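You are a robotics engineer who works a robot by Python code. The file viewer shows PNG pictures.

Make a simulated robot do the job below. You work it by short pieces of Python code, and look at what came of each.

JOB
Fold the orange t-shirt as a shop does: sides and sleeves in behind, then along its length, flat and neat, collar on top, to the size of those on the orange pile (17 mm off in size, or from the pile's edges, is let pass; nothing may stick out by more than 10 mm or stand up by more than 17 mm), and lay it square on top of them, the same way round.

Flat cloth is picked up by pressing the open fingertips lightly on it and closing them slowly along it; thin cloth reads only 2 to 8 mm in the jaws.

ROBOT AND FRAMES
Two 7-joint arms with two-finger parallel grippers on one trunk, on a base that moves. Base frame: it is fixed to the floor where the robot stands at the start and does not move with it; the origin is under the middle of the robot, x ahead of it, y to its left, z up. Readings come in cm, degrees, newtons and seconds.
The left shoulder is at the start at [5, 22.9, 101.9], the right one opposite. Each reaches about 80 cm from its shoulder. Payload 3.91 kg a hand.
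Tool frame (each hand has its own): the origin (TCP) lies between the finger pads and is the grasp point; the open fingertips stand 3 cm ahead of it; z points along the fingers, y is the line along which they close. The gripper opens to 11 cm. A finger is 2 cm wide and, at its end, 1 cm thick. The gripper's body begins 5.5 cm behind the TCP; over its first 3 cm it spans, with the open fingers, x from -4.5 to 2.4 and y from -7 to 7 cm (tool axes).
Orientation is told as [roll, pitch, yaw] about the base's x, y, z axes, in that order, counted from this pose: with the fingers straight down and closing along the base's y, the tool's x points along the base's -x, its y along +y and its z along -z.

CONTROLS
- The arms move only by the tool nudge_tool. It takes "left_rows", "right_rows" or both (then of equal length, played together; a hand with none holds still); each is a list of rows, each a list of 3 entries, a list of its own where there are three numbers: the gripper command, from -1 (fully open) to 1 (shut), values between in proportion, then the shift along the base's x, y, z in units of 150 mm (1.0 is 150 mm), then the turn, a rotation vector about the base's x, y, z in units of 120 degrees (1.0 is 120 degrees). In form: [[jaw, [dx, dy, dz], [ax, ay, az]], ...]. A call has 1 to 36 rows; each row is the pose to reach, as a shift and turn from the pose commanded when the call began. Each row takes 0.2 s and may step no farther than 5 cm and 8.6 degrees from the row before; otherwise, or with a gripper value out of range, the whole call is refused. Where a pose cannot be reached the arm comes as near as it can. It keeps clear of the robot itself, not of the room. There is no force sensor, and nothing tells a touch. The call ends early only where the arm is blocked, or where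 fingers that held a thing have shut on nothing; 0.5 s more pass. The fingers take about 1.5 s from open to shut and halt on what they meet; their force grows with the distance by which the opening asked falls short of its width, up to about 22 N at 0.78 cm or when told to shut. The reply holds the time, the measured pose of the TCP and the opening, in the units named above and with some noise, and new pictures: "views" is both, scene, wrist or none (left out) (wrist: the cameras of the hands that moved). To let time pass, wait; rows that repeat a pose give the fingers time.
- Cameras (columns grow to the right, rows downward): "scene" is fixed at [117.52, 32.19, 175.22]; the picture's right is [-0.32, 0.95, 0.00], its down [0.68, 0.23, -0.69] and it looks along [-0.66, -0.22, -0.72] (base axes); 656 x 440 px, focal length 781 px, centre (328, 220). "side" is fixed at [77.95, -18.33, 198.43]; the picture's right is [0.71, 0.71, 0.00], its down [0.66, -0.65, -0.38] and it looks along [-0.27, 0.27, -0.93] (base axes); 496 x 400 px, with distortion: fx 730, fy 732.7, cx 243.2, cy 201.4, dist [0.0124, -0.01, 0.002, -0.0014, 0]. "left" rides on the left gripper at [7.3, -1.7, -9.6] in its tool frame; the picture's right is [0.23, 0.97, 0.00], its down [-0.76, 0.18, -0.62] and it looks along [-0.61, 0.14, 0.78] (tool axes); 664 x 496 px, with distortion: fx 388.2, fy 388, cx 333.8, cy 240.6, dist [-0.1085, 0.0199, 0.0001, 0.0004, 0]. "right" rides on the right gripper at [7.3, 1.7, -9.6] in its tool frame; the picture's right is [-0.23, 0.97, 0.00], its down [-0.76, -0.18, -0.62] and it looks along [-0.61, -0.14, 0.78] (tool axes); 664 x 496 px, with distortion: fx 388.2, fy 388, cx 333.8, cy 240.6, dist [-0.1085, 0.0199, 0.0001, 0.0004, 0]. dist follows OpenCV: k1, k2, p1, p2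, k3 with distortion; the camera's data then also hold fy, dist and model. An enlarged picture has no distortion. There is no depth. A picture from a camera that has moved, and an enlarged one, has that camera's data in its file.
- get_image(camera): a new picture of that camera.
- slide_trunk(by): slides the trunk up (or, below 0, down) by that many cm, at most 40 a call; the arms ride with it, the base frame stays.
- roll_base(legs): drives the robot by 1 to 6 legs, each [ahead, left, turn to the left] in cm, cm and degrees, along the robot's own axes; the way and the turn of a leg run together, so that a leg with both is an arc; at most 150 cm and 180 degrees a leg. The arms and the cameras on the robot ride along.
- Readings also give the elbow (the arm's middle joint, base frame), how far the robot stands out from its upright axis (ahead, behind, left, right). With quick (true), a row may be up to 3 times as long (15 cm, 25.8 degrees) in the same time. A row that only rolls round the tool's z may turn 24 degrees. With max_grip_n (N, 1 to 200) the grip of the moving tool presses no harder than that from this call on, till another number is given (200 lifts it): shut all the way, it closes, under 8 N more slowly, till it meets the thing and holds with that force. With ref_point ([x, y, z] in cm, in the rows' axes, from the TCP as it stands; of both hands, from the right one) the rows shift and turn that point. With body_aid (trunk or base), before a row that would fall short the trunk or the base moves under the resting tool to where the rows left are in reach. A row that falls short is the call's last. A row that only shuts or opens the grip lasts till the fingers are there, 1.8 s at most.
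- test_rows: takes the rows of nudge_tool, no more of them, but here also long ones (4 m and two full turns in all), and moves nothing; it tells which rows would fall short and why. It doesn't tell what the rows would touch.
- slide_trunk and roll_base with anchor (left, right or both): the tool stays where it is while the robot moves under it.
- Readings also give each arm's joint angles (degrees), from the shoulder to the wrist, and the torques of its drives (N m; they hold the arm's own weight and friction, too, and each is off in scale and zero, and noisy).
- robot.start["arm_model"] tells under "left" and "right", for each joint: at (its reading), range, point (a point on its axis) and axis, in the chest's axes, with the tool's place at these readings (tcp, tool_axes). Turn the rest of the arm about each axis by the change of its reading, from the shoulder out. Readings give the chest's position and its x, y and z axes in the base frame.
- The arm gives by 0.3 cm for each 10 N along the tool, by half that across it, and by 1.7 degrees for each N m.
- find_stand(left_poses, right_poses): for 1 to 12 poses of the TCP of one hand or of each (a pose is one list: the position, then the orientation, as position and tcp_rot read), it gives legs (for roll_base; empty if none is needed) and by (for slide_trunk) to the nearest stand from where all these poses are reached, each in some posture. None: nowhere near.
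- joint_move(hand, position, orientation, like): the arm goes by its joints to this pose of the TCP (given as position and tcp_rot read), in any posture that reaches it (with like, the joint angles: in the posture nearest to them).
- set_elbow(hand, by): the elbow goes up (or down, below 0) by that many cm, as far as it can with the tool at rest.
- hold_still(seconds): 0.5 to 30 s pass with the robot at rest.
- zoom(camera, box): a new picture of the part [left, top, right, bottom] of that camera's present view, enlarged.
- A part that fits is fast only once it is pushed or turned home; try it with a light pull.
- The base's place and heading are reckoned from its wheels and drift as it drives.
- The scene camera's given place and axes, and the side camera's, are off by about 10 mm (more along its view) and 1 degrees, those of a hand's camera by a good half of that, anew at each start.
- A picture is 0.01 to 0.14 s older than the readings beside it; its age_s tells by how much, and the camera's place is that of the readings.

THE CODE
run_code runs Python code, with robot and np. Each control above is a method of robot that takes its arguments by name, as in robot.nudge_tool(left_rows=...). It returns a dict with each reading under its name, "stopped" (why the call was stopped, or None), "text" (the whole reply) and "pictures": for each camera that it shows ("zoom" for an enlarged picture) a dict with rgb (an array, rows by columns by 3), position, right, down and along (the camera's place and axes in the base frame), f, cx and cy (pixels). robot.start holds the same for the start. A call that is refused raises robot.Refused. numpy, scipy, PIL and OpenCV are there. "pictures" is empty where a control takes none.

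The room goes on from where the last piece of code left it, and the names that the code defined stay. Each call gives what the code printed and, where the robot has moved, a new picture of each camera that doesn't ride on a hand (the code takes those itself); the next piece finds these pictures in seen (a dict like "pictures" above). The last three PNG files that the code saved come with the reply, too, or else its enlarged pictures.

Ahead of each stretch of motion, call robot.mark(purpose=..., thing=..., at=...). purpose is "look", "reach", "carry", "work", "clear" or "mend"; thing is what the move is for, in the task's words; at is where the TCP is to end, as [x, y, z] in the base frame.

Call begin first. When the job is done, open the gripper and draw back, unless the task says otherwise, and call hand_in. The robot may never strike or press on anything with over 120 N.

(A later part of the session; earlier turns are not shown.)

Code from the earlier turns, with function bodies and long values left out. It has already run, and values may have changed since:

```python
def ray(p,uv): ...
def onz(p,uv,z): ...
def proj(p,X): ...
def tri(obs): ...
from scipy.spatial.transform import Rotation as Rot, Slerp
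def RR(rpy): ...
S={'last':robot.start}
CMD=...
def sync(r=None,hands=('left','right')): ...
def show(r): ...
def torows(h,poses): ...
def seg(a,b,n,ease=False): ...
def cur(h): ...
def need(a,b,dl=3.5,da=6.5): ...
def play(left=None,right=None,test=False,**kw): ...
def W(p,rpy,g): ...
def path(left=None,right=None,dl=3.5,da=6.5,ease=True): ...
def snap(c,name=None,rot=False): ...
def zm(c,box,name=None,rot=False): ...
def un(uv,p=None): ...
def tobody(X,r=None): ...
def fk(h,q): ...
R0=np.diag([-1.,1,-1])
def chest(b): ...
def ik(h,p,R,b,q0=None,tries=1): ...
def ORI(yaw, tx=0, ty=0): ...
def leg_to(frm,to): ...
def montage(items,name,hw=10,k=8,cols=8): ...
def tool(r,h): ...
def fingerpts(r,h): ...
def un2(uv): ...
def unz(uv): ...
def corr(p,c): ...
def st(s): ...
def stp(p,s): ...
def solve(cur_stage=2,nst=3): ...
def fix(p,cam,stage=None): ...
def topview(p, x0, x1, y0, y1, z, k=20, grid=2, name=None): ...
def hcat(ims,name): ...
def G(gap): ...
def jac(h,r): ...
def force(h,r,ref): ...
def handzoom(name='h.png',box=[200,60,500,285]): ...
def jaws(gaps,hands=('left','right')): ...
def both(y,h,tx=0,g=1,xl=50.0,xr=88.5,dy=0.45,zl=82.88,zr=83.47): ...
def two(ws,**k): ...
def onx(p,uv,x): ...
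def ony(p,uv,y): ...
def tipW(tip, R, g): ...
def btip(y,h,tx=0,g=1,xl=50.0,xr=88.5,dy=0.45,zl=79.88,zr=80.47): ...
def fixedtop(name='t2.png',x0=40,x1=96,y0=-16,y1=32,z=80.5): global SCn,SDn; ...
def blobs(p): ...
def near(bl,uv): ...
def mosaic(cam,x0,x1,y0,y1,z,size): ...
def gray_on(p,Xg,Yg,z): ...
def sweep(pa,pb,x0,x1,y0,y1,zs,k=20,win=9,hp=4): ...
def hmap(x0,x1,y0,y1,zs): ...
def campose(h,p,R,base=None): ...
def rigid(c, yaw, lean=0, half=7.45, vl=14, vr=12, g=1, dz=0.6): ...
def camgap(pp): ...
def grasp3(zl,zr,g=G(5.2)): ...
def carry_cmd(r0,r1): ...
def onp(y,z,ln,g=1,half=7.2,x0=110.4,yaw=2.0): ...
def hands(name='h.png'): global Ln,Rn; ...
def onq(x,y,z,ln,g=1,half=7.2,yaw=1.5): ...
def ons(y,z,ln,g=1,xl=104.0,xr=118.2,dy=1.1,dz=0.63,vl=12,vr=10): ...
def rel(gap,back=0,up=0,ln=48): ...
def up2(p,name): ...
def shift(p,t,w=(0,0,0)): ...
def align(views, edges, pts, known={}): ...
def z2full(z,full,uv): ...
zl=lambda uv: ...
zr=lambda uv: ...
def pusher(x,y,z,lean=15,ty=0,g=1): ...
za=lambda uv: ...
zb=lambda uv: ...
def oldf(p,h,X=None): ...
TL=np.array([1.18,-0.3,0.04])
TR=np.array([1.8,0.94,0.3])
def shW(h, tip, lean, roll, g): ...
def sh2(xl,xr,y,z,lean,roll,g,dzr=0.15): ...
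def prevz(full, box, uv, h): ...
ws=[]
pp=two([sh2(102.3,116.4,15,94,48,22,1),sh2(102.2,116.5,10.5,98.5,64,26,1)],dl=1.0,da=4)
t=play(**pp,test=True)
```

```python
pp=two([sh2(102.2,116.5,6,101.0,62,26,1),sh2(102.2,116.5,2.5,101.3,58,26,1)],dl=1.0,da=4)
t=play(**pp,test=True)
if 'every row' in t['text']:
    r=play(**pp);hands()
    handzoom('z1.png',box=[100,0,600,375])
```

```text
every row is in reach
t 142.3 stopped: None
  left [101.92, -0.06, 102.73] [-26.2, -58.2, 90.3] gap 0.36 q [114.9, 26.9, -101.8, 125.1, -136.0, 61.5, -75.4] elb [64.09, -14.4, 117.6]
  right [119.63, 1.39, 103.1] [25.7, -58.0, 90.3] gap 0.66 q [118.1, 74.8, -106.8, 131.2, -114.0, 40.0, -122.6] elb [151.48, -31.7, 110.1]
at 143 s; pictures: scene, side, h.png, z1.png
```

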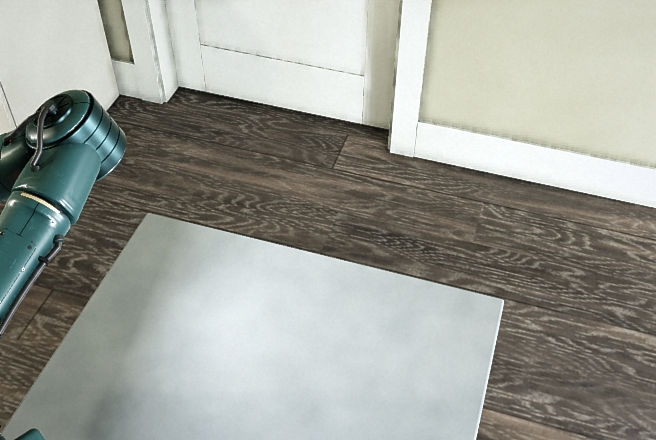

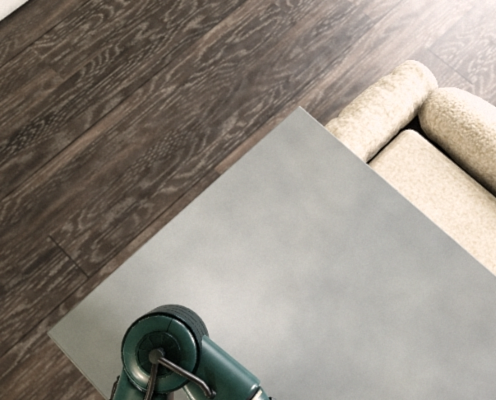

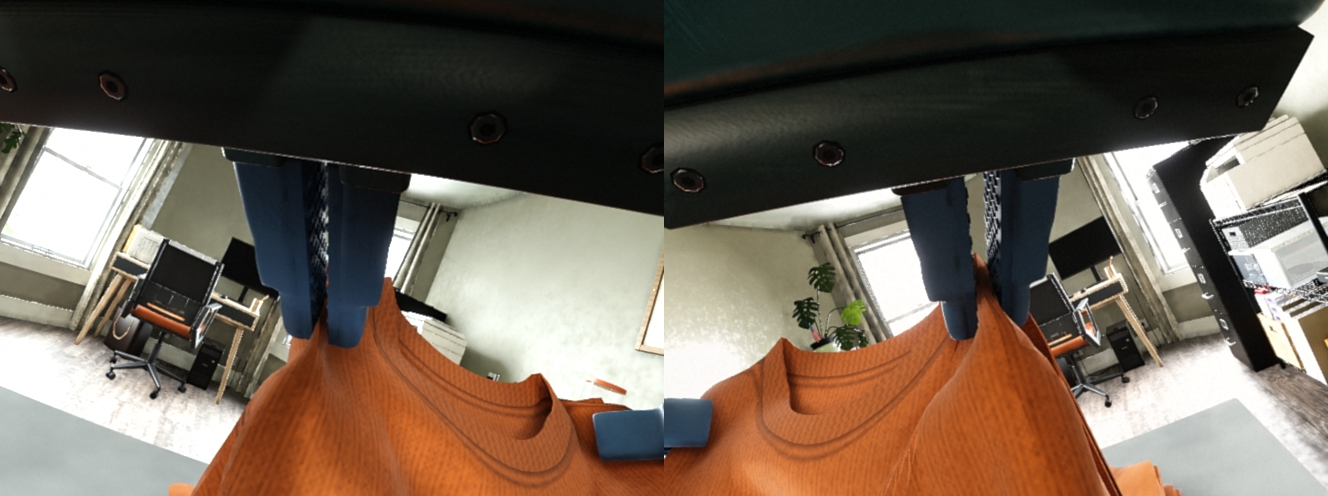

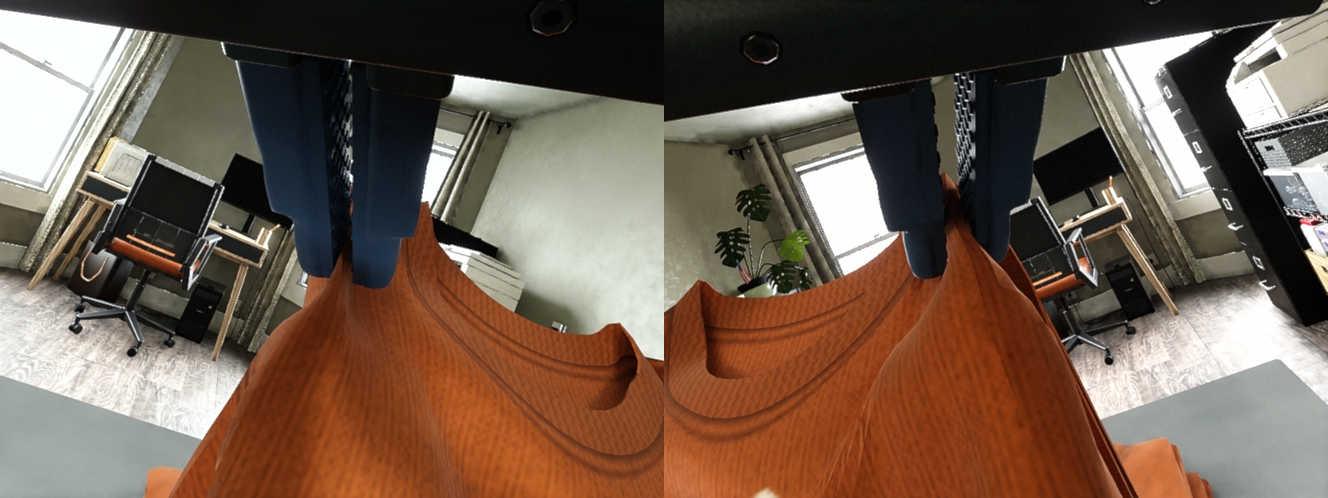

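```python
a=zm('right',[130,0,370,200],'z1.png',True);b_=zm('left',[360,0,520,170],'z2.png',True);c=zm('left',[0,10,160,140],'z3.png',True)
Rf=oldf(Rn,'right');Lf=oldf(Ln,'left')
for z in(83.2,84.5): print(z,onz(Rf,un((1150-664,461)),z).round(1),onz(Rf,un((1110-664,470)),z).round(1),onz(Lf,un((172,484)),z).round(1))
```

```text
83.2 [117.9  22.2  83.2] [114.3  23.   83.2] [101.7  21.8  83.2]
84.5 [118.1  19.8  84.5] [114.8  20.6  84.5] [101.4  19.5  84.5]
at 143 s; pictures: z1.png, z2.png, z3.png
```

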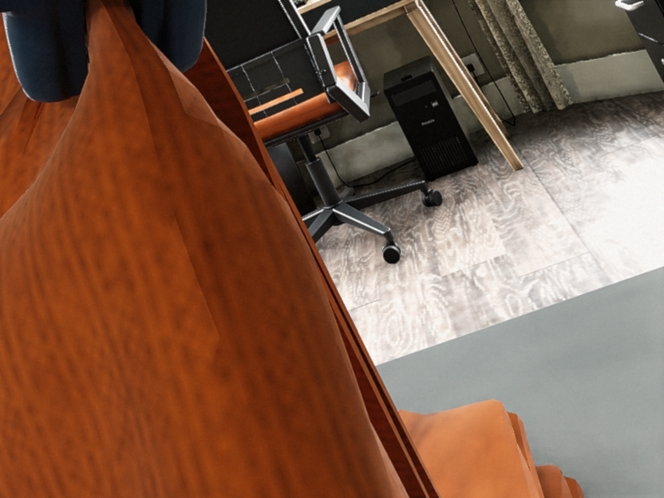

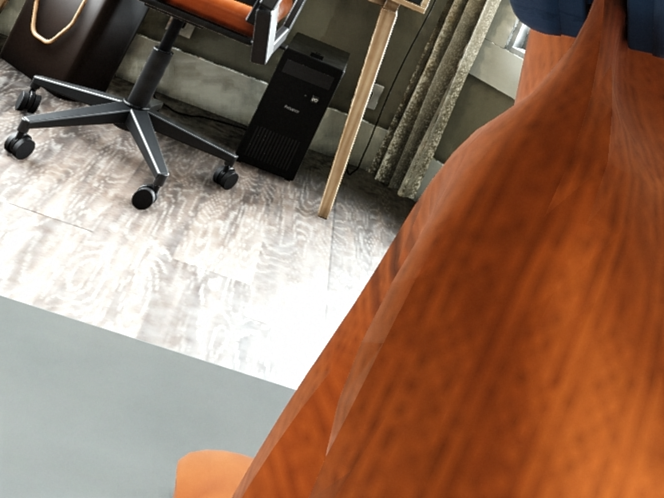

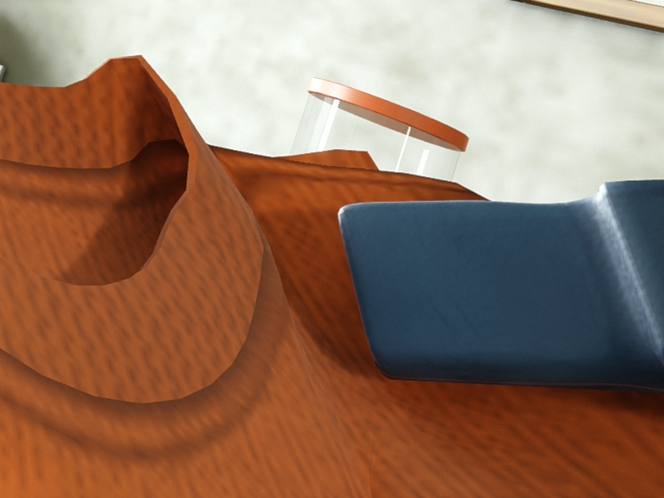

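```python
pp=two([sh2(102.2,116.5,7,99.6,58,26,1),sh2(102.2,116.5,12,95.8,50,26,1),sh2(102.3,116.4,17,91,34,26,1),sh2(102.3,116.4,20.6,87.2,22,26,1)],dl=1.0,da=4)
t=play(**pp,test=True)
if 'every row' in t['text']:
    r=play(**pp);hands()
    handzoom('z1.png',box=[100,0,600,375])
```

```text
every row is in reach
t 148.8 stopped: None
  left [102.1, 19.21, 89.68] [-26.0, -22.3, 90.0] gap 0.36 q [94.2, 8.4, -99.9, 54.6, -76.7, 51.4, -141.3] elb [73.79, -9.61, 107.8]
  right [119.48, 20.79, 90.05] [25.7, -22.1, 90.3] gap 0.65 q [96.6, 33.4, -103.9, 57.7, -60.7, 56.0, -169.2] elb [137.58, -13.91, 108.5]
at 149 s; pictures: scene, side, h.png, z1.png
```

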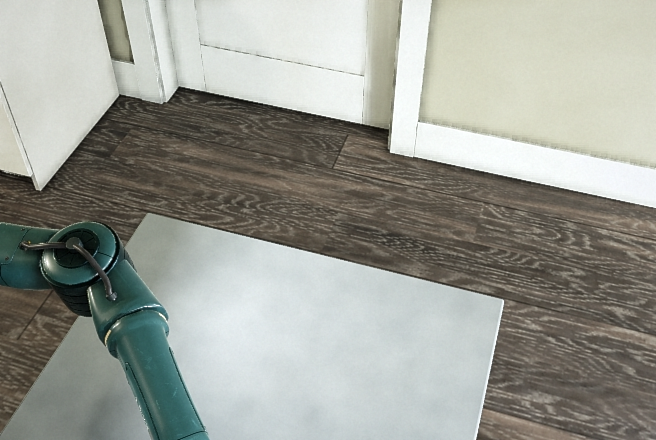

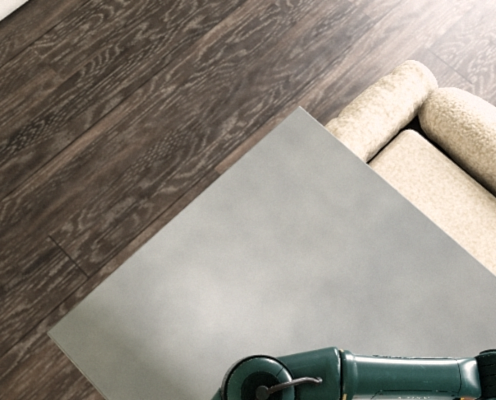

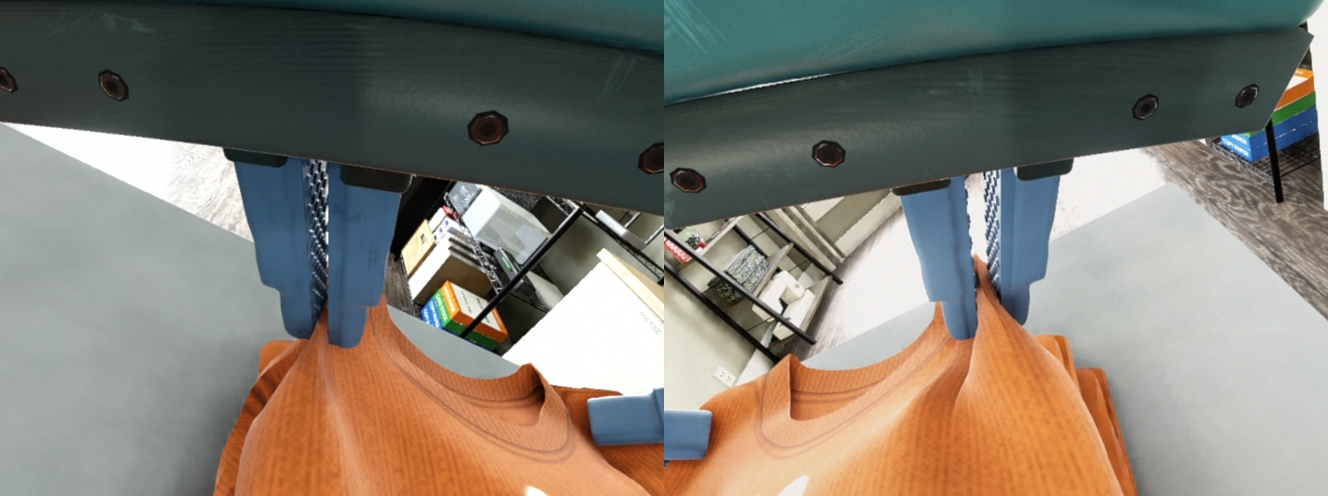

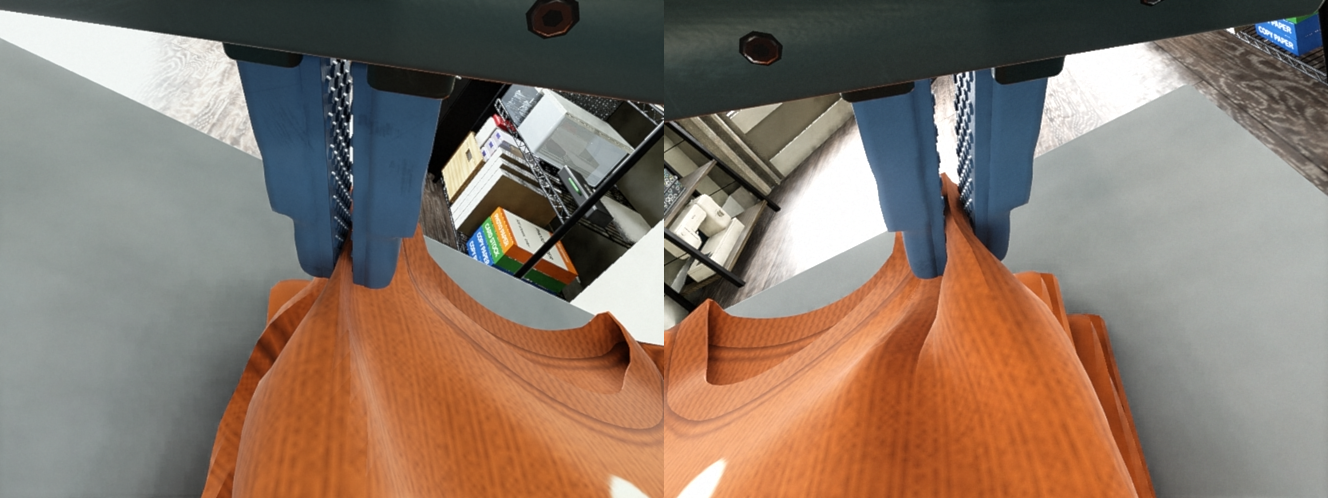

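```python
robot.mark(purpose='mend',thing='orange t-shirt: free the hem corner',at=[119.5,20.8,90])
r=play(**jaws([1.3],hands=('right',)))
Rn=snap('right');b_=zm('right',[130,20,470,275],'z1.png',True)
```

```text
t 149.6 stopped: None
  left [102.08, 19.22, 89.69] [-26.0, -22.3, 90.1] gap 0.36 q [94.2, 8.4, -99.9, 54.6, -76.7, 51.4, -141.3] elb [73.79, -9.61, 107.8]
  right [119.49, 20.79, 90.04] [25.7, -22.1, 90.3] gap 1.27 q [96.6, 33.5, -104.0, 57.8, -60.8, 55.9, -169.2] elb [137.58, -13.91, 108.5]
at 150 s; pictures: scene, side, z1.png
```

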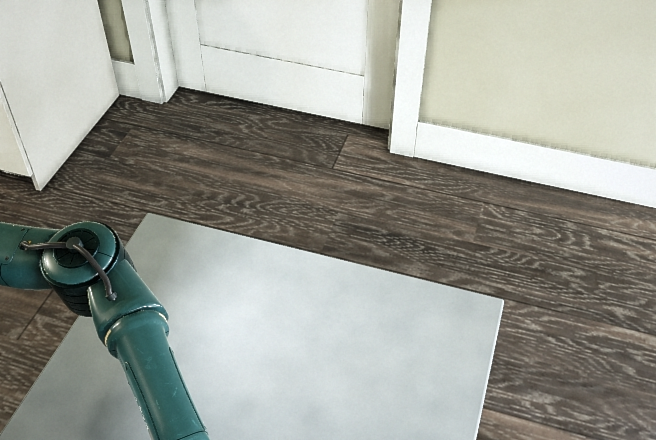

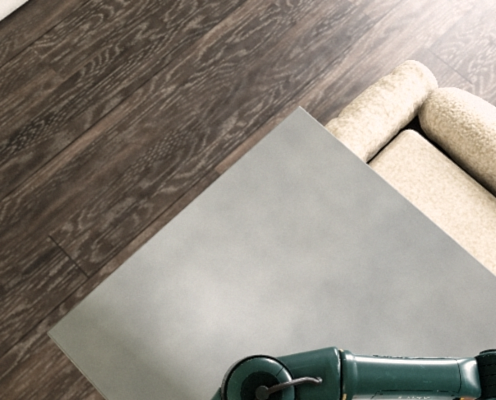

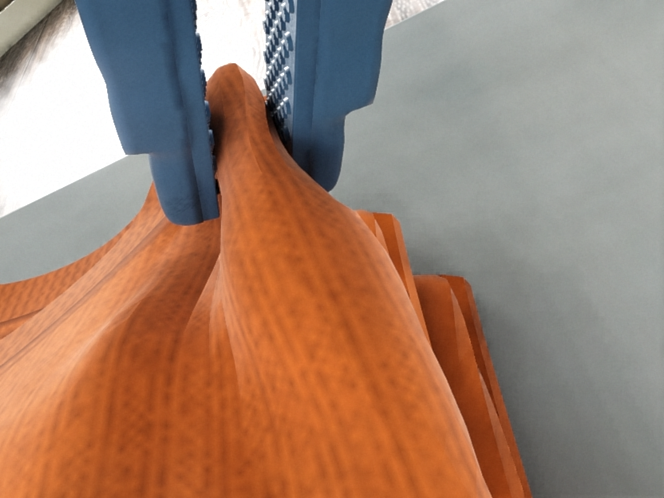

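```python
r=play(**jaws([1.9],hands=('right',)))
Rn=snap('right');b_=zm('right',[130,20,470,275],'z1.png',True);c=zm('left',[0,0,200,150],'z3.png',True)
```

```text
t 150.2 stopped: None
  left [102.08, 19.22, 89.69] [-26.0, -22.3, 90.1] gap 0.36 q [94.2, 8.4, -99.9, 54.6, -76.7, 51.4, -141.3] elb [73.79, -9.61, 107.8]
  right [119.49, 20.79, 90.04] [25.7, -22.1, 90.3] gap 1.87 q [96.6, 33.5, -103.9, 57.8, -60.8, 55.9, -169.2] elb [137.58, -13.91, 108.5]
at 150 s; pictures: scene, side, z1.png, z3.png
```

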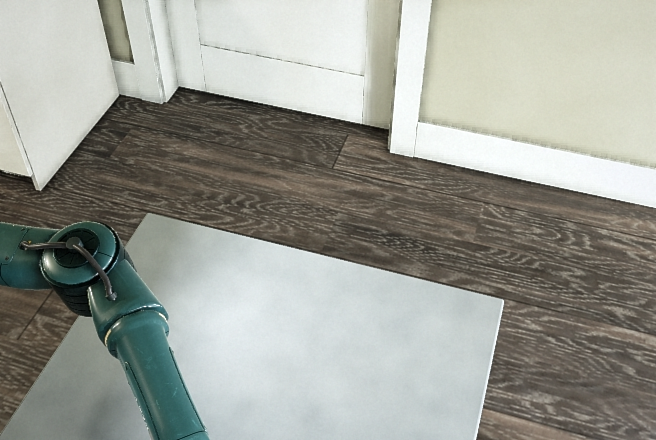

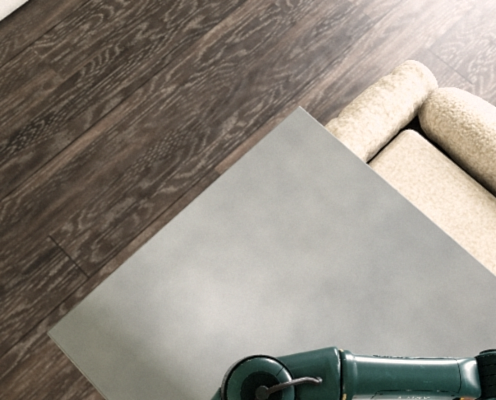

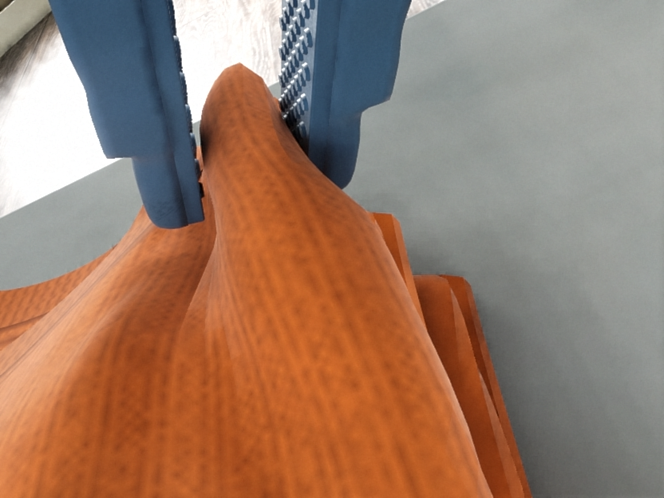

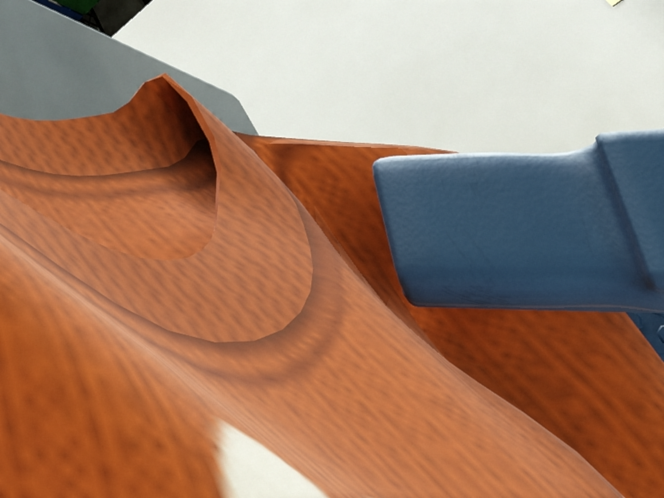

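```python
r=play(**jaws([0],hands=('right',)))
Rn=snap('right');b_=zm('right',[130,20,470,275],'z1.png',True);c=zm('left',[0,0,200,150],'z3.png',True)
```

```text
t 151.1 stopped: None
  left [102.08, 19.21, 89.69] [-26.0, -22.3, 90.1] gap 0.36 q [94.2, 8.4, -99.9, 54.6, -76.7, 51.4, -141.3] elb [73.79, -9.61, 107.8]
  right [119.48, 20.78, 90.04] [25.7, -22.1, 90.3] gap 0.64 q [96.6, 33.5, -103.9, 57.8, -60.8, 55.9, -169.2] elb [137.58, -13.91, 108.5]
at 151 s; pictures: scene, side, z1.png, z3.png
```

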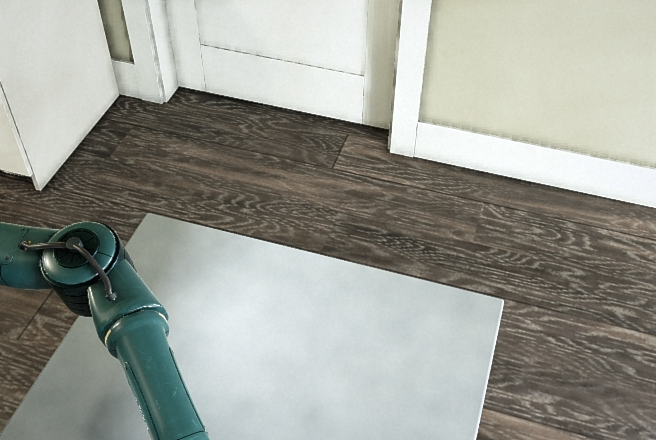

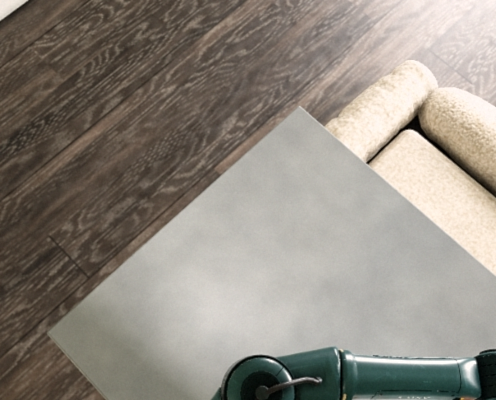

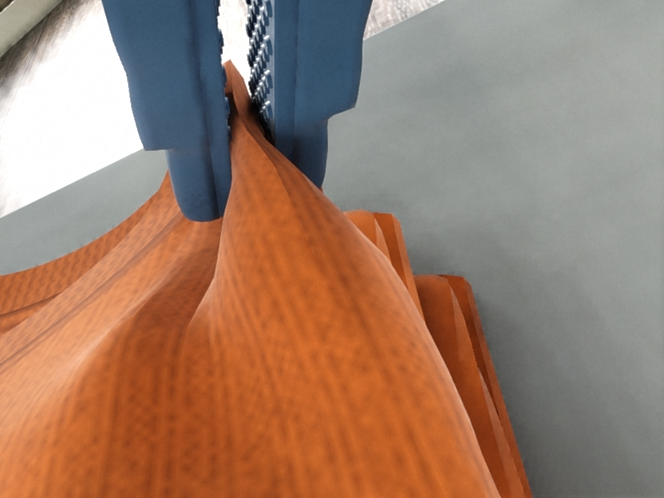

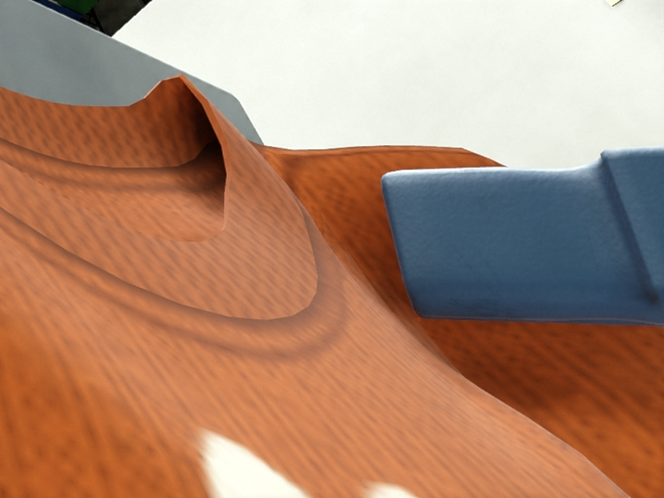

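```python
hands()
Lf,Rf=oldf(Ln,'left'),oldf(Rn,'right')
hcat([topview(Lf,96,122,8,28,83.2,25,1),topview(Rf,96,122,8,28,83.2,25,1)],'t1.png')
zs=np.arange(84,93,0.1)
H,Cn=sweep(Lf,Rf,103,117,12,24,zs,k=20,win=8,hp=5)
print('   ',np.arange(104,117,1))
for i,y in enumerate(range(23,12,-1)): print(y,np.where(Cn[20+20*i,20::20]>0.4,H[20+20*i,20::20],np.nan).round(1))
a=zm('left',[330,0,530,180],'z2.png',True)
```

```text
[104 105 106 107 108 109 110 111 112 113 114 115 116]
23 [ nan  nan  nan  nan 85.6 85.4 85.4 85.5 85.6 90.1  nan  nan 86. ]
22 [88.9  nan 86.8 85.7 85.6 85.4 85.4  nan  nan  nan  nan  nan  nan]
21 [ nan 87.6  nan 86.2  nan  nan  nan  nan 86.2 86.6  nan  nan  nan]
20 [ nan 87.4 86.2  nan  nan 89.5 86.4  nan 86.4  nan 87.9 86.9  nan]
19 [88.5  nan  nan  nan 87.1  nan  nan  nan  nan  nan 88.6  nan  nan]
18 [ nan  nan 87.3 87.4 87.4 87.4 87.7  nan  nan  nan 88.6 88.9  nan]
17 [89.2 89.2  nan  nan 87.5 87.6 87.8 87.8  nan  nan  nan 88.8  nan]
16 [86.   nan  nan  nan  nan 87.6  nan  nan  nan 89.7 89.8 89.9 91. ]
15 [ nan  nan  nan  nan  nan  nan  nan  nan  nan 89.8  nan  nan  nan]
14 [nan nan nan nan nan nan nan nan nan nan nan nan nan]
13 [nan nan nan nan nan nan nan nan nan nan nan nan nan]
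at 151 s; pictures: h.png, t1.png, z2.png
```

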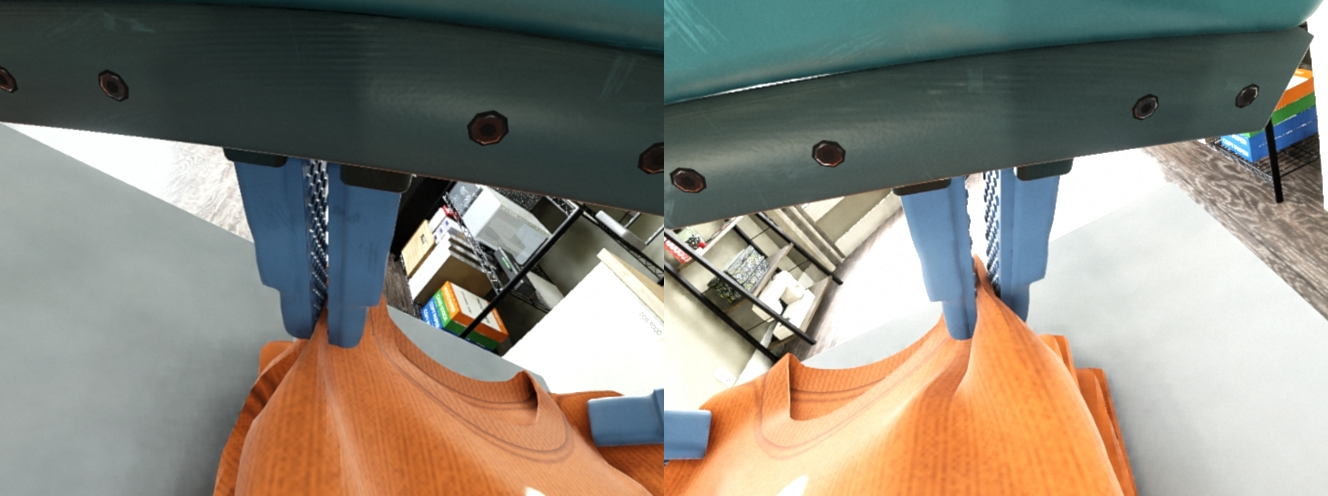

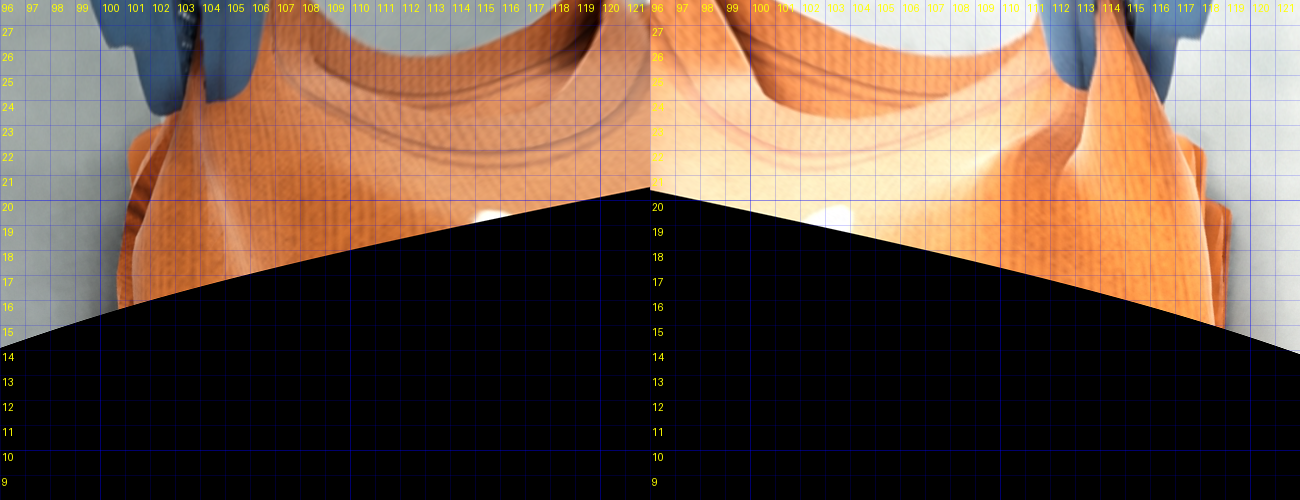

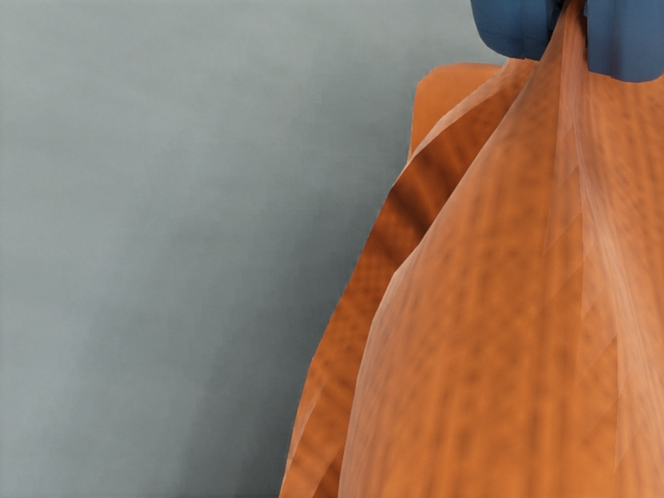

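```python
def clW(h,tip,phi,roll,g=1,tw=18):
    s=-1 if h=='left' else 1
    R=Rot.from_euler('x',phi,degrees=True)*Rot.from_euler('y',s*roll,degrees=True)*Rot.from_euler('x',tw,degrees=True)*Rot.from_euler('z',90,degrees=True)
    return tipW(np.array(tip,float)+(TL if h=='left' else TR),R,g)
def cl2(xc,y,z,phi,roll,g=1,tw=18,half=7.05): return clW('left',[xc-half,y,z],phi,roll,g,tw),clW('right',[xc+half,y+0.2,z+0.15],phi,roll,g,tw)
def chain(seq,f=cl2,n=4):
    qa=np.array(S['last']['left_joint angles']);qb=np.array(S['last']['right_joint angles']);prev=None
    for b,a_ in seq:
        steps=[np.array(a_,float)] if prev is None or prev[0]!=b else [np.array(prev[1])*(1-s)+np.array(a_)*s for s in np.linspace(0,1,n+1)[1:]]
        for st_ in steps:
            Lw,Rw=f(*st_)
            qa,ea,la=ik('left',Lw[0],Lw[1],b,q0=qa);qb,eb,lb=ik('right',Rw[0],Rw[1],b,q0=qb)
        print(b[:2],a_,qa,ea,la[2],'|',qb,eb,lb[2]);prev=(b,a_)
b1=(99.22,-45.56,90,105.9);b2=(60,-45.56,90,105.9);b3=(60,-75,90,105.9)
for roll in (40,55):
  print(roll)
  chain([(b1,(109.3,20.6,87.2,5,26)),(b1,(109.3,13,98,40,roll-8)),(b1,(108,10,112,60,roll)),(b1,(101,8,128,70,roll)),(b2,(59,8,128,70,roll)),(b2,(59,19,123,70,roll)),(b2,(59,9,112,75,roll)),(b2,(59,0,104,75,roll)),(b3,(59,0,104,75,roll)),(b3,(59,-15,91,90,roll)),(b3,(59,-25,85,110,roll))])
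```

```text
40
(99.22, -45.56) (109.3, 20.6, 87.2, 5, 26) [  96.    9. -103.   57.  -78.   48. -130.] 0.0 109.0 | [  99.   35. -109.   63.  -61.   50. -158.] 0.0 110.0
(99.22, -45.56) (109.3, 13, 98, 40, 32) [ 103.   27. -103.  106. -144.   44.  -76.] 0.0 112.0 | [ 104.   63. -104.  109. -110.   24. -125.] 0.0 109.0
(99.22, -45.56) (108, 10, 112, 60, 40) [ 100.   36.  -85.  115. -153.   44.  -86.] 0.0 110.0 | [ 108.   69.  -94.  114. -110.   16. -131.] 0.0 110.0
(99.22, -45.56) (101, 8, 128, 70, 40) [ 112.   45.  -75.  111. -128.   40. -109.] 0.0 115.0 | [ 115.   54.  -79.  108. -114.   31. -123.] 0.0 115.0
(60, -45.56) (59, 8, 128, 70, 40) [ 110.   49.  -73.  112. -124.   38. -115.] 0.0 114.0 | [ 120.   51.  -85.  108. -121.   31. -113.] 0.0 117.0
(60, -45.56) (59, 19, 123, 70, 40) [ 101.   41.  -75.   93. -123.   25. -127.] 0.0 111.0 | [ 109.   41.  -87.   89. -118.   17. -126.] 0.0 114.0
(60, -45.56) (59, 9, 112, 75, 40) [  68.   50.  -56.  124. -161.   33. -110.] 0.0 99.0 | [  72.   52.  -61.  121. -161.   29. -107.] 0.0 101.0
(60, -45.56) (59, 0, 104, 75, 40) [  21.   35.  -25.  141. -159.   40. -143.] 0.52 83.0 | [  26.   42.  -27.  140. -161.   38. -135.] 0.0 85.0
(60, -75) (59, 0, 104, 75, 40) [  76.   30.  -73.   68. -150.   -2. -125.] 0.0 100.0 | [  79.   29.  -76.   63. -159.   -6. -114.] 0.0 101.0
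(60, -75) (59, -15, 91, 90, 40) [  27.   30.  -40.   94. -158.  -11. -162.] 0.0 82.0 | [  30.   31.  -41.   92. -158.  -13. -159.] 0.0 83.0
(60, -75) (59, -25, 85, 110, 40) [  18.   33.  -46.   89. -161.  -44. -169.] 3.44 81.0 | [  19.   33.  -45.   87. -161.  -44. -169.] 2.79 81.0
55
(99.22, -45.56) (109.3, 20.6, 87.2, 5, 26) [  96.    9. -103.   57.  -78.   48. -130.] 0.0 109.0 | [  99.   35. -109.   63.  -61.   50. -158.] 0.0 110.0
(99.22, -45.56) (109.3, 13, 98, 40, 47) [  88.   34.  -89.  104. -144.   29.  -88.] 0.0 105.0 | [  68.   63.  -63.  101.  -74.   28. -169.] 0.0 101.0
(99.22, -45.56) (108, 10, 112, 60, 55) [  90.   40.  -78.  111. -147.   23.  -96.] 0.0 106.0 | [  49.   48.  -18.  107.  -90.   45. -169.] 1.09 93.0
(99.22, -45.56) (101, 8, 128, 70, 55) [ 107.   48.  -73.  106. -104.   22. -132.] 0.0 113.0 | [  75.   34.  -23.  102. -101.   53. -161.] 0.0 101.0
(60, -45.56) (59, 8, 128, 70, 55) [ 103.   51.  -68.  106.  -95.   23. -143.] 0.0 111.0 | [  76.   32.  -26.  102. -106.   52. -157.] 0.0 101.0
(60, -45.56) (59, 19, 123, 70, 55) [  85.   37.  -53.   86.  -90.   27. -169.] 0.87 105.0 | [  86.   36.  -54.   84.  -90.   28. -169.] 1.55 105.0
(60, -45.56) (59, 9, 112, 75, 55) [  61.   51.  -49.  115. -116.   15. -152.] 0.0 97.0 | [  67.   53.  -55.  112. -105.   11. -160.] 0.0 99.0
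(60, -45.56) (59, 0, 104, 75, 55) [  30.   54.  -33.  134. -141.   15. -141.] 0.0 90.0 | [  33.   55.  -35.  131. -134.   12. -145.] 0.0 91.0
(60, -75) (59, 0, 104, 75, 55) [  83.   27.  -86.   52. -161.  -29. -101.] 0.0 102.0 | [  84.   24.  -88.   44. -161.  -34.  -99.] 0.0 103.0
(60, -75) (59, -15, 91, 90, 55) [  50.   41.  -71.   84. -144.  -32. -153.] 0.0 91.0 | [  55.   41.  -75.   81. -142.  -35. -152.] 0.0 92.0
(60, -75) (59, -25, 85, 110, 55) [  28.   39.  -58.   85. -161.  -50. -169.] 0.0 84.0 | [  32.   40.  -61.   83. -158.  -52. -169.] 0.0 85.0
at 151 s; pictures: none, as the robot has not moved
```

```python
def sc2(xc,y,z,lean,roll,g=1,half=7.1): return sh2(xc-half,xc+half,y,z,lean,roll,g)
b2=(62,-45.56,90,105.9);b3=(62,-70,90,105.9)
chain([(b1,(109.3,20.6,87.2,22,26)),(b1,(109.3,12,97,50,28)),(b1,(109.3,8,104,62,28)),(b1,(109,16,120,62,30)),(b1,(106,14,129,62,30)),(b1,(97,10,129,62,30)),(b2,(59,10,129,62,30)),(b2,(59,21,123,62,30)),(b2,(59,12,114,62,30)),(b2,(59,2,105,60,30)),(b3,(59,2,105,60,30)),(b3,(59,-10,94,62,30)),(b3,(59,-20,86,62,30)),(b3,(59,-22,85,60,30)),(b3,(59,-27,87,50,30))],f=sc2)
```

```text
(99.22, -45.56) (109.3, 20.6, 87.2, 22, 26) [  94.    8.  -99.   54.  -76.   52. -142.] 0.0 108.0 | [  97.   34. -104.   58.  -61.   56. -169.] 0.0 109.0
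(99.22, -45.56) (109.3, 12, 97, 50, 28) [ 105.   26. -101.  103. -126.   46.  -95.] 0.0 113.0 | [ 106.   61. -103.  107.  -97.   35. -141.] 0.0 110.0
(99.22, -45.56) (109.3, 8, 104, 62, 28) [ 110.   28.  -98.  115. -137.   55.  -87.] 0.0 116.0 | [ 109.   69.  -97.  120. -110.   36. -131.] 0.0 110.0
(99.22, -45.56) (109, 16, 120, 62, 30) [ 115.   21.  -82.   83. -107.   54. -124.] 0.0 119.0 | [ 116.   50.  -85.   85.  -82.   51. -157.] 0.0 116.0
(99.22, -45.56) (106, 14, 129, 62, 30) [ 118.   20.  -69.   75. -102.   66. -135.] 0.0 121.0 | [ 120.   40.  -74.   75.  -84.   64. -155.] 0.0 119.0
(99.22, -45.56) (97, 10, 129, 62, 30) [ 114.   35.  -61.   88.  -99.   73. -138.] 0.0 118.0 | [ 124.   34.  -77.   84.  -91.   63. -138.] 0.0 121.0
(62, -45.56) (59, 10, 129, 62, 30) [ 114.   36.  -61.   89.  -98.   73. -139.] 0.0 117.0 | [ 124.   33.  -77.   84.  -91.   63. -137.] 0.0 122.0
(62, -45.56) (59, 21, 123, 62, 30) [ 106.   29.  -65.   72. -100.   61. -152.] 0.0 114.0 | [ 115.   26.  -80.   66.  -91.   53. -151.] 0.0 118.0
(62, -45.56) (59, 12, 114, 62, 30) [  99.   46.  -69.  107. -110.   57. -129.] 0.0 110.0 | [ 112.   42.  -86.  103. -108.   49. -124.] 0.0 115.0
(62, -45.56) (59, 2, 105, 60, 30) [  93.   58.  -73.  134. -123.   58. -110.] 0.0 107.0 | [ 107.   52.  -89.  130. -126.   54. -101.] 0.0 112.0
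(62, -70) (59, 2, 105, 60, 30) [  89.   32.  -72.   74. -106.   43. -153.] 0.0 106.0 | [  96.   27.  -82.   68. -101.   38. -151.] 0.0 109.0
(62, -70) (59, -10, 94, 62, 30) [  74.   49.  -76.  110. -140.   39. -120.] 0.0 100.0 | [  82.   43.  -84.  106. -142.   39. -113.] 0.0 103.0
(62, -70) (59, -20, 86, 62, 30) [  39.   52.  -57.  129. -161.   46. -119.] 0.0 91.0 | [  40.   43.  -55.  125. -161.   51. -123.] 0.0 88.0
(62, -70) (59, -22, 85, 60, 30) [  34.   52.  -53.  132. -161.   49. -120.] 0.0 90.0 | [  34.   42.  -51.  128. -161.   54. -125.] 0.0 87.0
(62, -70) (59, -27, 87, 50, 30) [  38.   54.  -51.  141. -147.   61. -117.] 0.0 91.0 | [  38.   43.  -49.  137. -149.   68. -120.] 0.0 88.0
at 151 s; pictures: none, as the robot has not moved
```

```python
robot.mark(purpose='mend',thing='orange t-shirt: lift it off the pile to refold',at=[52,8,131])
pp=two([sc2(109.3,13,97,48,28),sc2(109.3,9,105,60,28),sc2(109,16,120,62,30),sc2(107,14,129,62,30),sc2(98,9,129,62,30)],dl=2.0,da=5)
print(len(pp['left']));t=play(**pp,test=True)
if 'every row' in t['text']:
    r0=play(**pp)
    r=robot.roll_base(legs=[[0,36,0]]);show(r);print(r['robot x, y, heading'],r['chest position'])
    carry_cmd(r0,r);print([(np.array(r[h+'_position'])-CMD[h]['p']).round(2) for h in CMD])
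    a=zm('scene',[140,0,480,400],'z1.png')
```

```text
32
every row is in reach
t 158.0 stopped: None
  left [90.49, 6.37, 130.18] [-30.3, -62.4, 90.3] gap 0.36 q [135.5, 38.8, -91.3, 91.0, -82.7, 55.4, -134.4] elb [58.4, -22.6, 124.01]
  right [108.28, 7.94, 130.58] [29.5, -61.9, 90.6] gap 0.63 q [139.2, 36.7, -98.3, 86.3, -75.9, 51.6, -139.8] elb [139.01, -23.49, 125.49]
t 165.7 stopped: stopped in leg 1: the robot was blocked (the scanner: something stands in the base's way); the commanded pose is now the measured one
  left [54.34, 6.38, 130.2] [-30.4, -62.3, 90.5] gap 0.36 q [135.5, 38.8, -91.3, 91.0, -82.7, 55.5, -134.4] elb [22.29, -22.71, 123.99]
  right [72.16, 7.97, 130.55] [29.6, -61.9, 90.7] gap 0.63 q [139.1, 36.7, -98.3, 86.3, -75.8, 51.6, -140.0] elb [103.01, -23.41, 125.39]
[63.11, -45.73, 89.6] [63.06, -45.56, 105.94]
[array([-0.07,  0.01, -0.06]), array([-0.07,  0.13, -0.13])]
at 166 s; pictures: scene, side, z1.png
```

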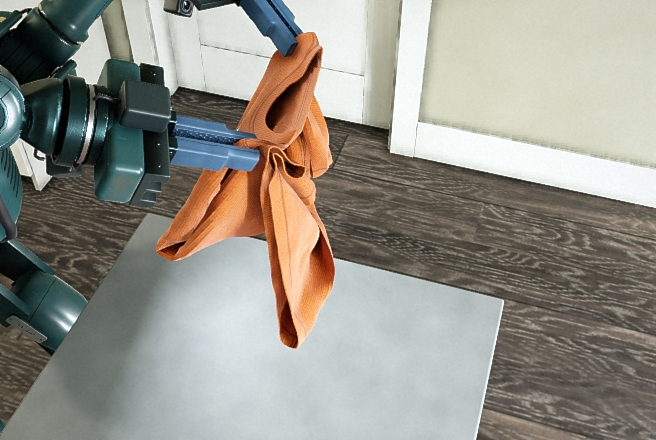

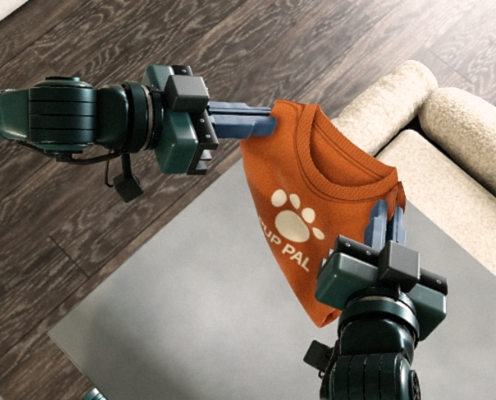

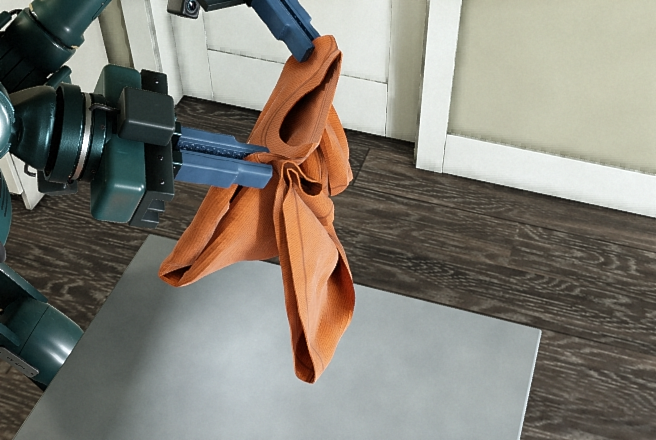

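```python
sync(r)
a=zm('scene',[215,100,345,230],'z1.png');b_=zm('scene',[140,130,360,360],'z2.png');c=zm('side',[320,140,440,270],'z3.png')
print(r['text'][:400])
```

```text
t: 165.7
left_position: [54.34, 6.38, 130.2]
left_tcp_rot: [-30.4, -62.3, 90.5]
left_finger_gap: 0.36
left_joint angles: [135.5, 38.8, -91.3, 91.0, -82.7, 55.5, -134.4]
left_joint torques: [11.9, -1.77, 5.25, -4.03, -0.54, -0.68, 0.18]
left_elbow: [22.29, -22.71, 123.99]
right_position: [72.16, 7.97, 130.55]
right_tcp_rot: [29.6, -61.9, 90.7]
right_finger_gap: 0.63
right_joint angles: [139.1, 36.7
at 166 s; pictures: z1.png, z2.png, z3.png
```

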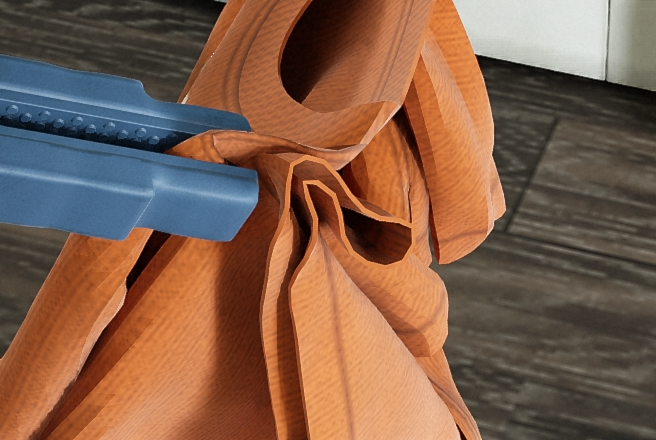

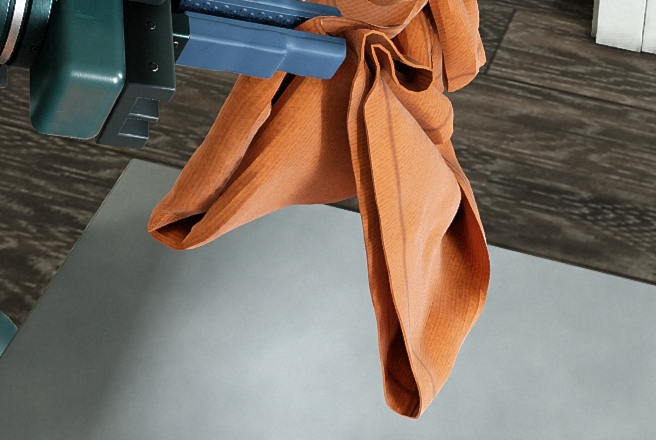

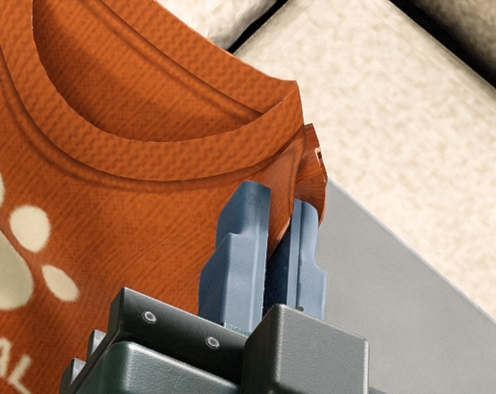

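```python
def tipof(h):
    p,R,g=cur(h);return p+3*(R.as_matrix()@R0)[:,2]
tl,tr=tipof('left'),tipof('right');print(tl,tr)
HL0,HR0=cur('left'),cur('right')
Q=Rot.from_euler('y',22,degrees=True)
Lw=tipW(tl+[0.5,0,2],Q*CMD['left']['R'],1);Rw=tipW([tl[0]+0.5+12.3,tr[1],tr[2]-4.8],Q*CMD['right']['R'],1)
pp=two([(Lw,Rw)],dl=1.2,da=4);print(camgap(pp))
t=play(**pp,test=True)
if 'every row' in t['text']:
    robot.mark(purpose='mend',thing='orange t-shirt: drop the hem from the right jaw',at=list(Rw[0]))
    r=play(**pp)
    r=play(**jaws([1.25,0],hands=('right',)))
    a=zm('scene',[140,0,480,440],'z1.png')
```

```text
[ 55.83805106   8.68415285 128.99720214] [ 70.65017349  10.25273932 129.32137267]
[25.2, 24.8, 24.5, 24.4, 24.4, 24.5]
every row is in reach
t 167.4 stopped: None
  left [55.41, 6.34, 132.69] [10.6, -55.4, 54.9] gap 0.35 q [140.4, 27.3, -92.1, 77.2, -80.1, 71.8, -152.4] elb [27.8, -22.3, 127.91]
  right [70.49, 7.94, 125.06] [70.2, -55.2, 55.6] gap 0.63 q [134.3, 44.2, -103.8, 102.9, -97.0, 28.7, -105.3] elb [106.19, -23.41, 122.08]
t 168.5 stopped: None
  left [55.41, 6.35, 132.67] [10.4, -55.5, 55.1] gap 0.35 q [140.3, 27.4, -92.0, 77.3, -80.1, 71.8, -152.3] elb [27.69, -22.3, 127.89]
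  right [70.48, 7.97, 125.15] [70.2, -55.2, 55.6] gap 0.56 q [134.3, 44.1, -103.7, 102.7, -96.7, 28.8, -105.5] elb [106.19, -23.42, 122.2]
at 169 s; pictures: scene, side, z1.png
```

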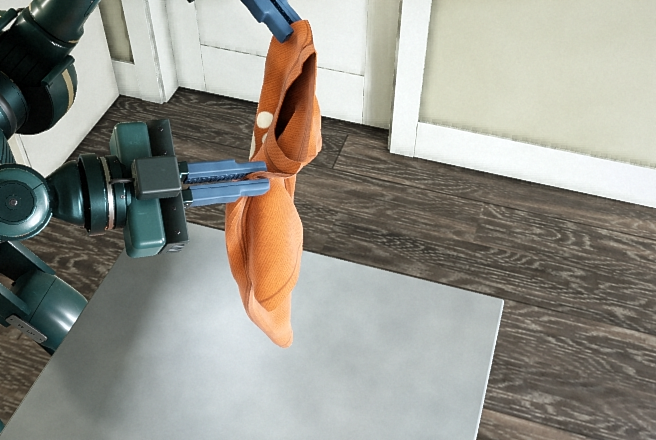

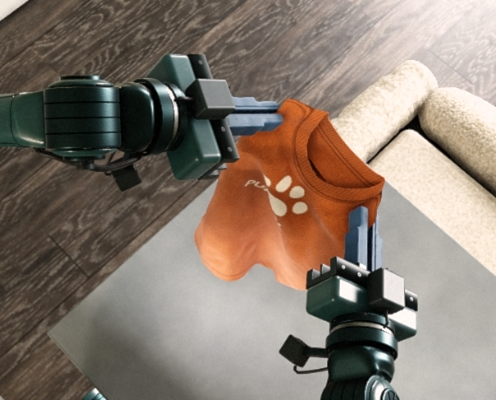

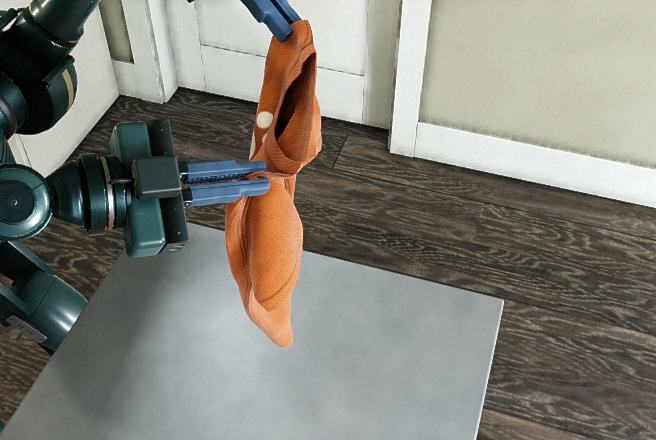

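```python
def pairW(c,yaw,lean,roll,half=7.2,g=1,dz=0.26,dy=1.3):
    Rg=Rot.from_euler('z',yaw,degrees=True);c=np.array(c,float);out=[]
    for s in(-1,1):
        R=Rg*Rot.from_euler('x',lean,degrees=True)*Rot.from_euler('y',s*roll,degrees=True)*Rot.from_euler('z',90,degrees=True)
        out.append(tipW(c+Rg.apply([s*half,0,0])+np.array([0,s*dy/2,s*dz/2]),R,g))
    return tuple(out)
pp=two([pairW([63,8,127],-32,62,32,half=7.3)],dl=1.5,da=4.5)
t=play(**pp,test=True)
if 'every row' in t['text']:
    robot.mark(purpose='look',thing='orange t-shirt: flaps behind',at=[55,10,128])
    r=play(**pp)
    a=zm('scene',[140,20,480,400],'z1.png')
```

```text
left hand would fall short: row 8, 9, 10 (row 8: joint 7 at its end (1 is at the shoulder); short by 0.5 cm and 4.0 degrees; another posture of the arm reaches the last pose; with body_aid the robot looks for a place from which the rows are in reach)
at 171 s; pictures: scene, side
```

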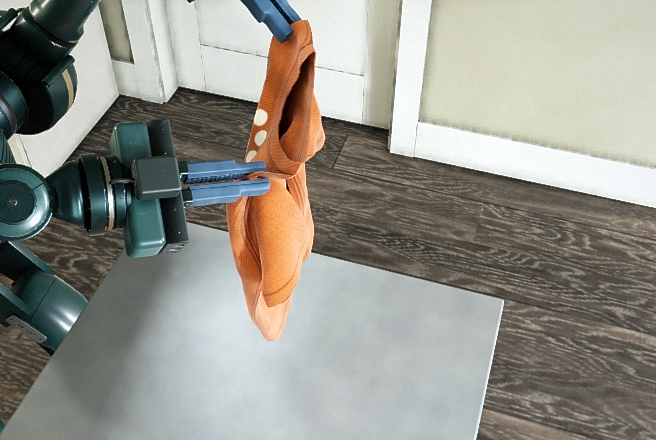

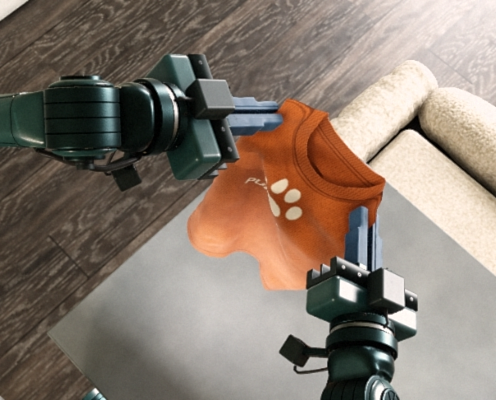

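```python
pp=two([pairW([65,3,126],-22,62,30,half=7.3)],dl=1.5,da=4.5)
t=play(**pp,test=True)
if 'every row' in t['text']:
    robot.mark(purpose='look',thing='orange t-shirt: flaps behind',at=[56,4,127])
    r=play(**pp)
    a=zm('scene',[110,40,400,400],'z1.png')
```

```text
every row is in reach
t 174.1 stopped: None
  left [55.91, 3.5, 127.08] [-30.0, -61.8, 68.1] gap 0.35 q [123.6, 43.5, -80.6, 93.4, -65.9, 53.5, -159.8] elb [20.3, -20.8, 119.41]
  right [72.37, -1.73, 127.36] [29.9, -61.9, 67.9] gap 0.52 q [153.4, 37.5, -102.0, 110.9, -93.5, 68.5, -96.3] elb [103.32, -28.67, 128.69]
at 174 s; pictures: scene, side, z1.png
```

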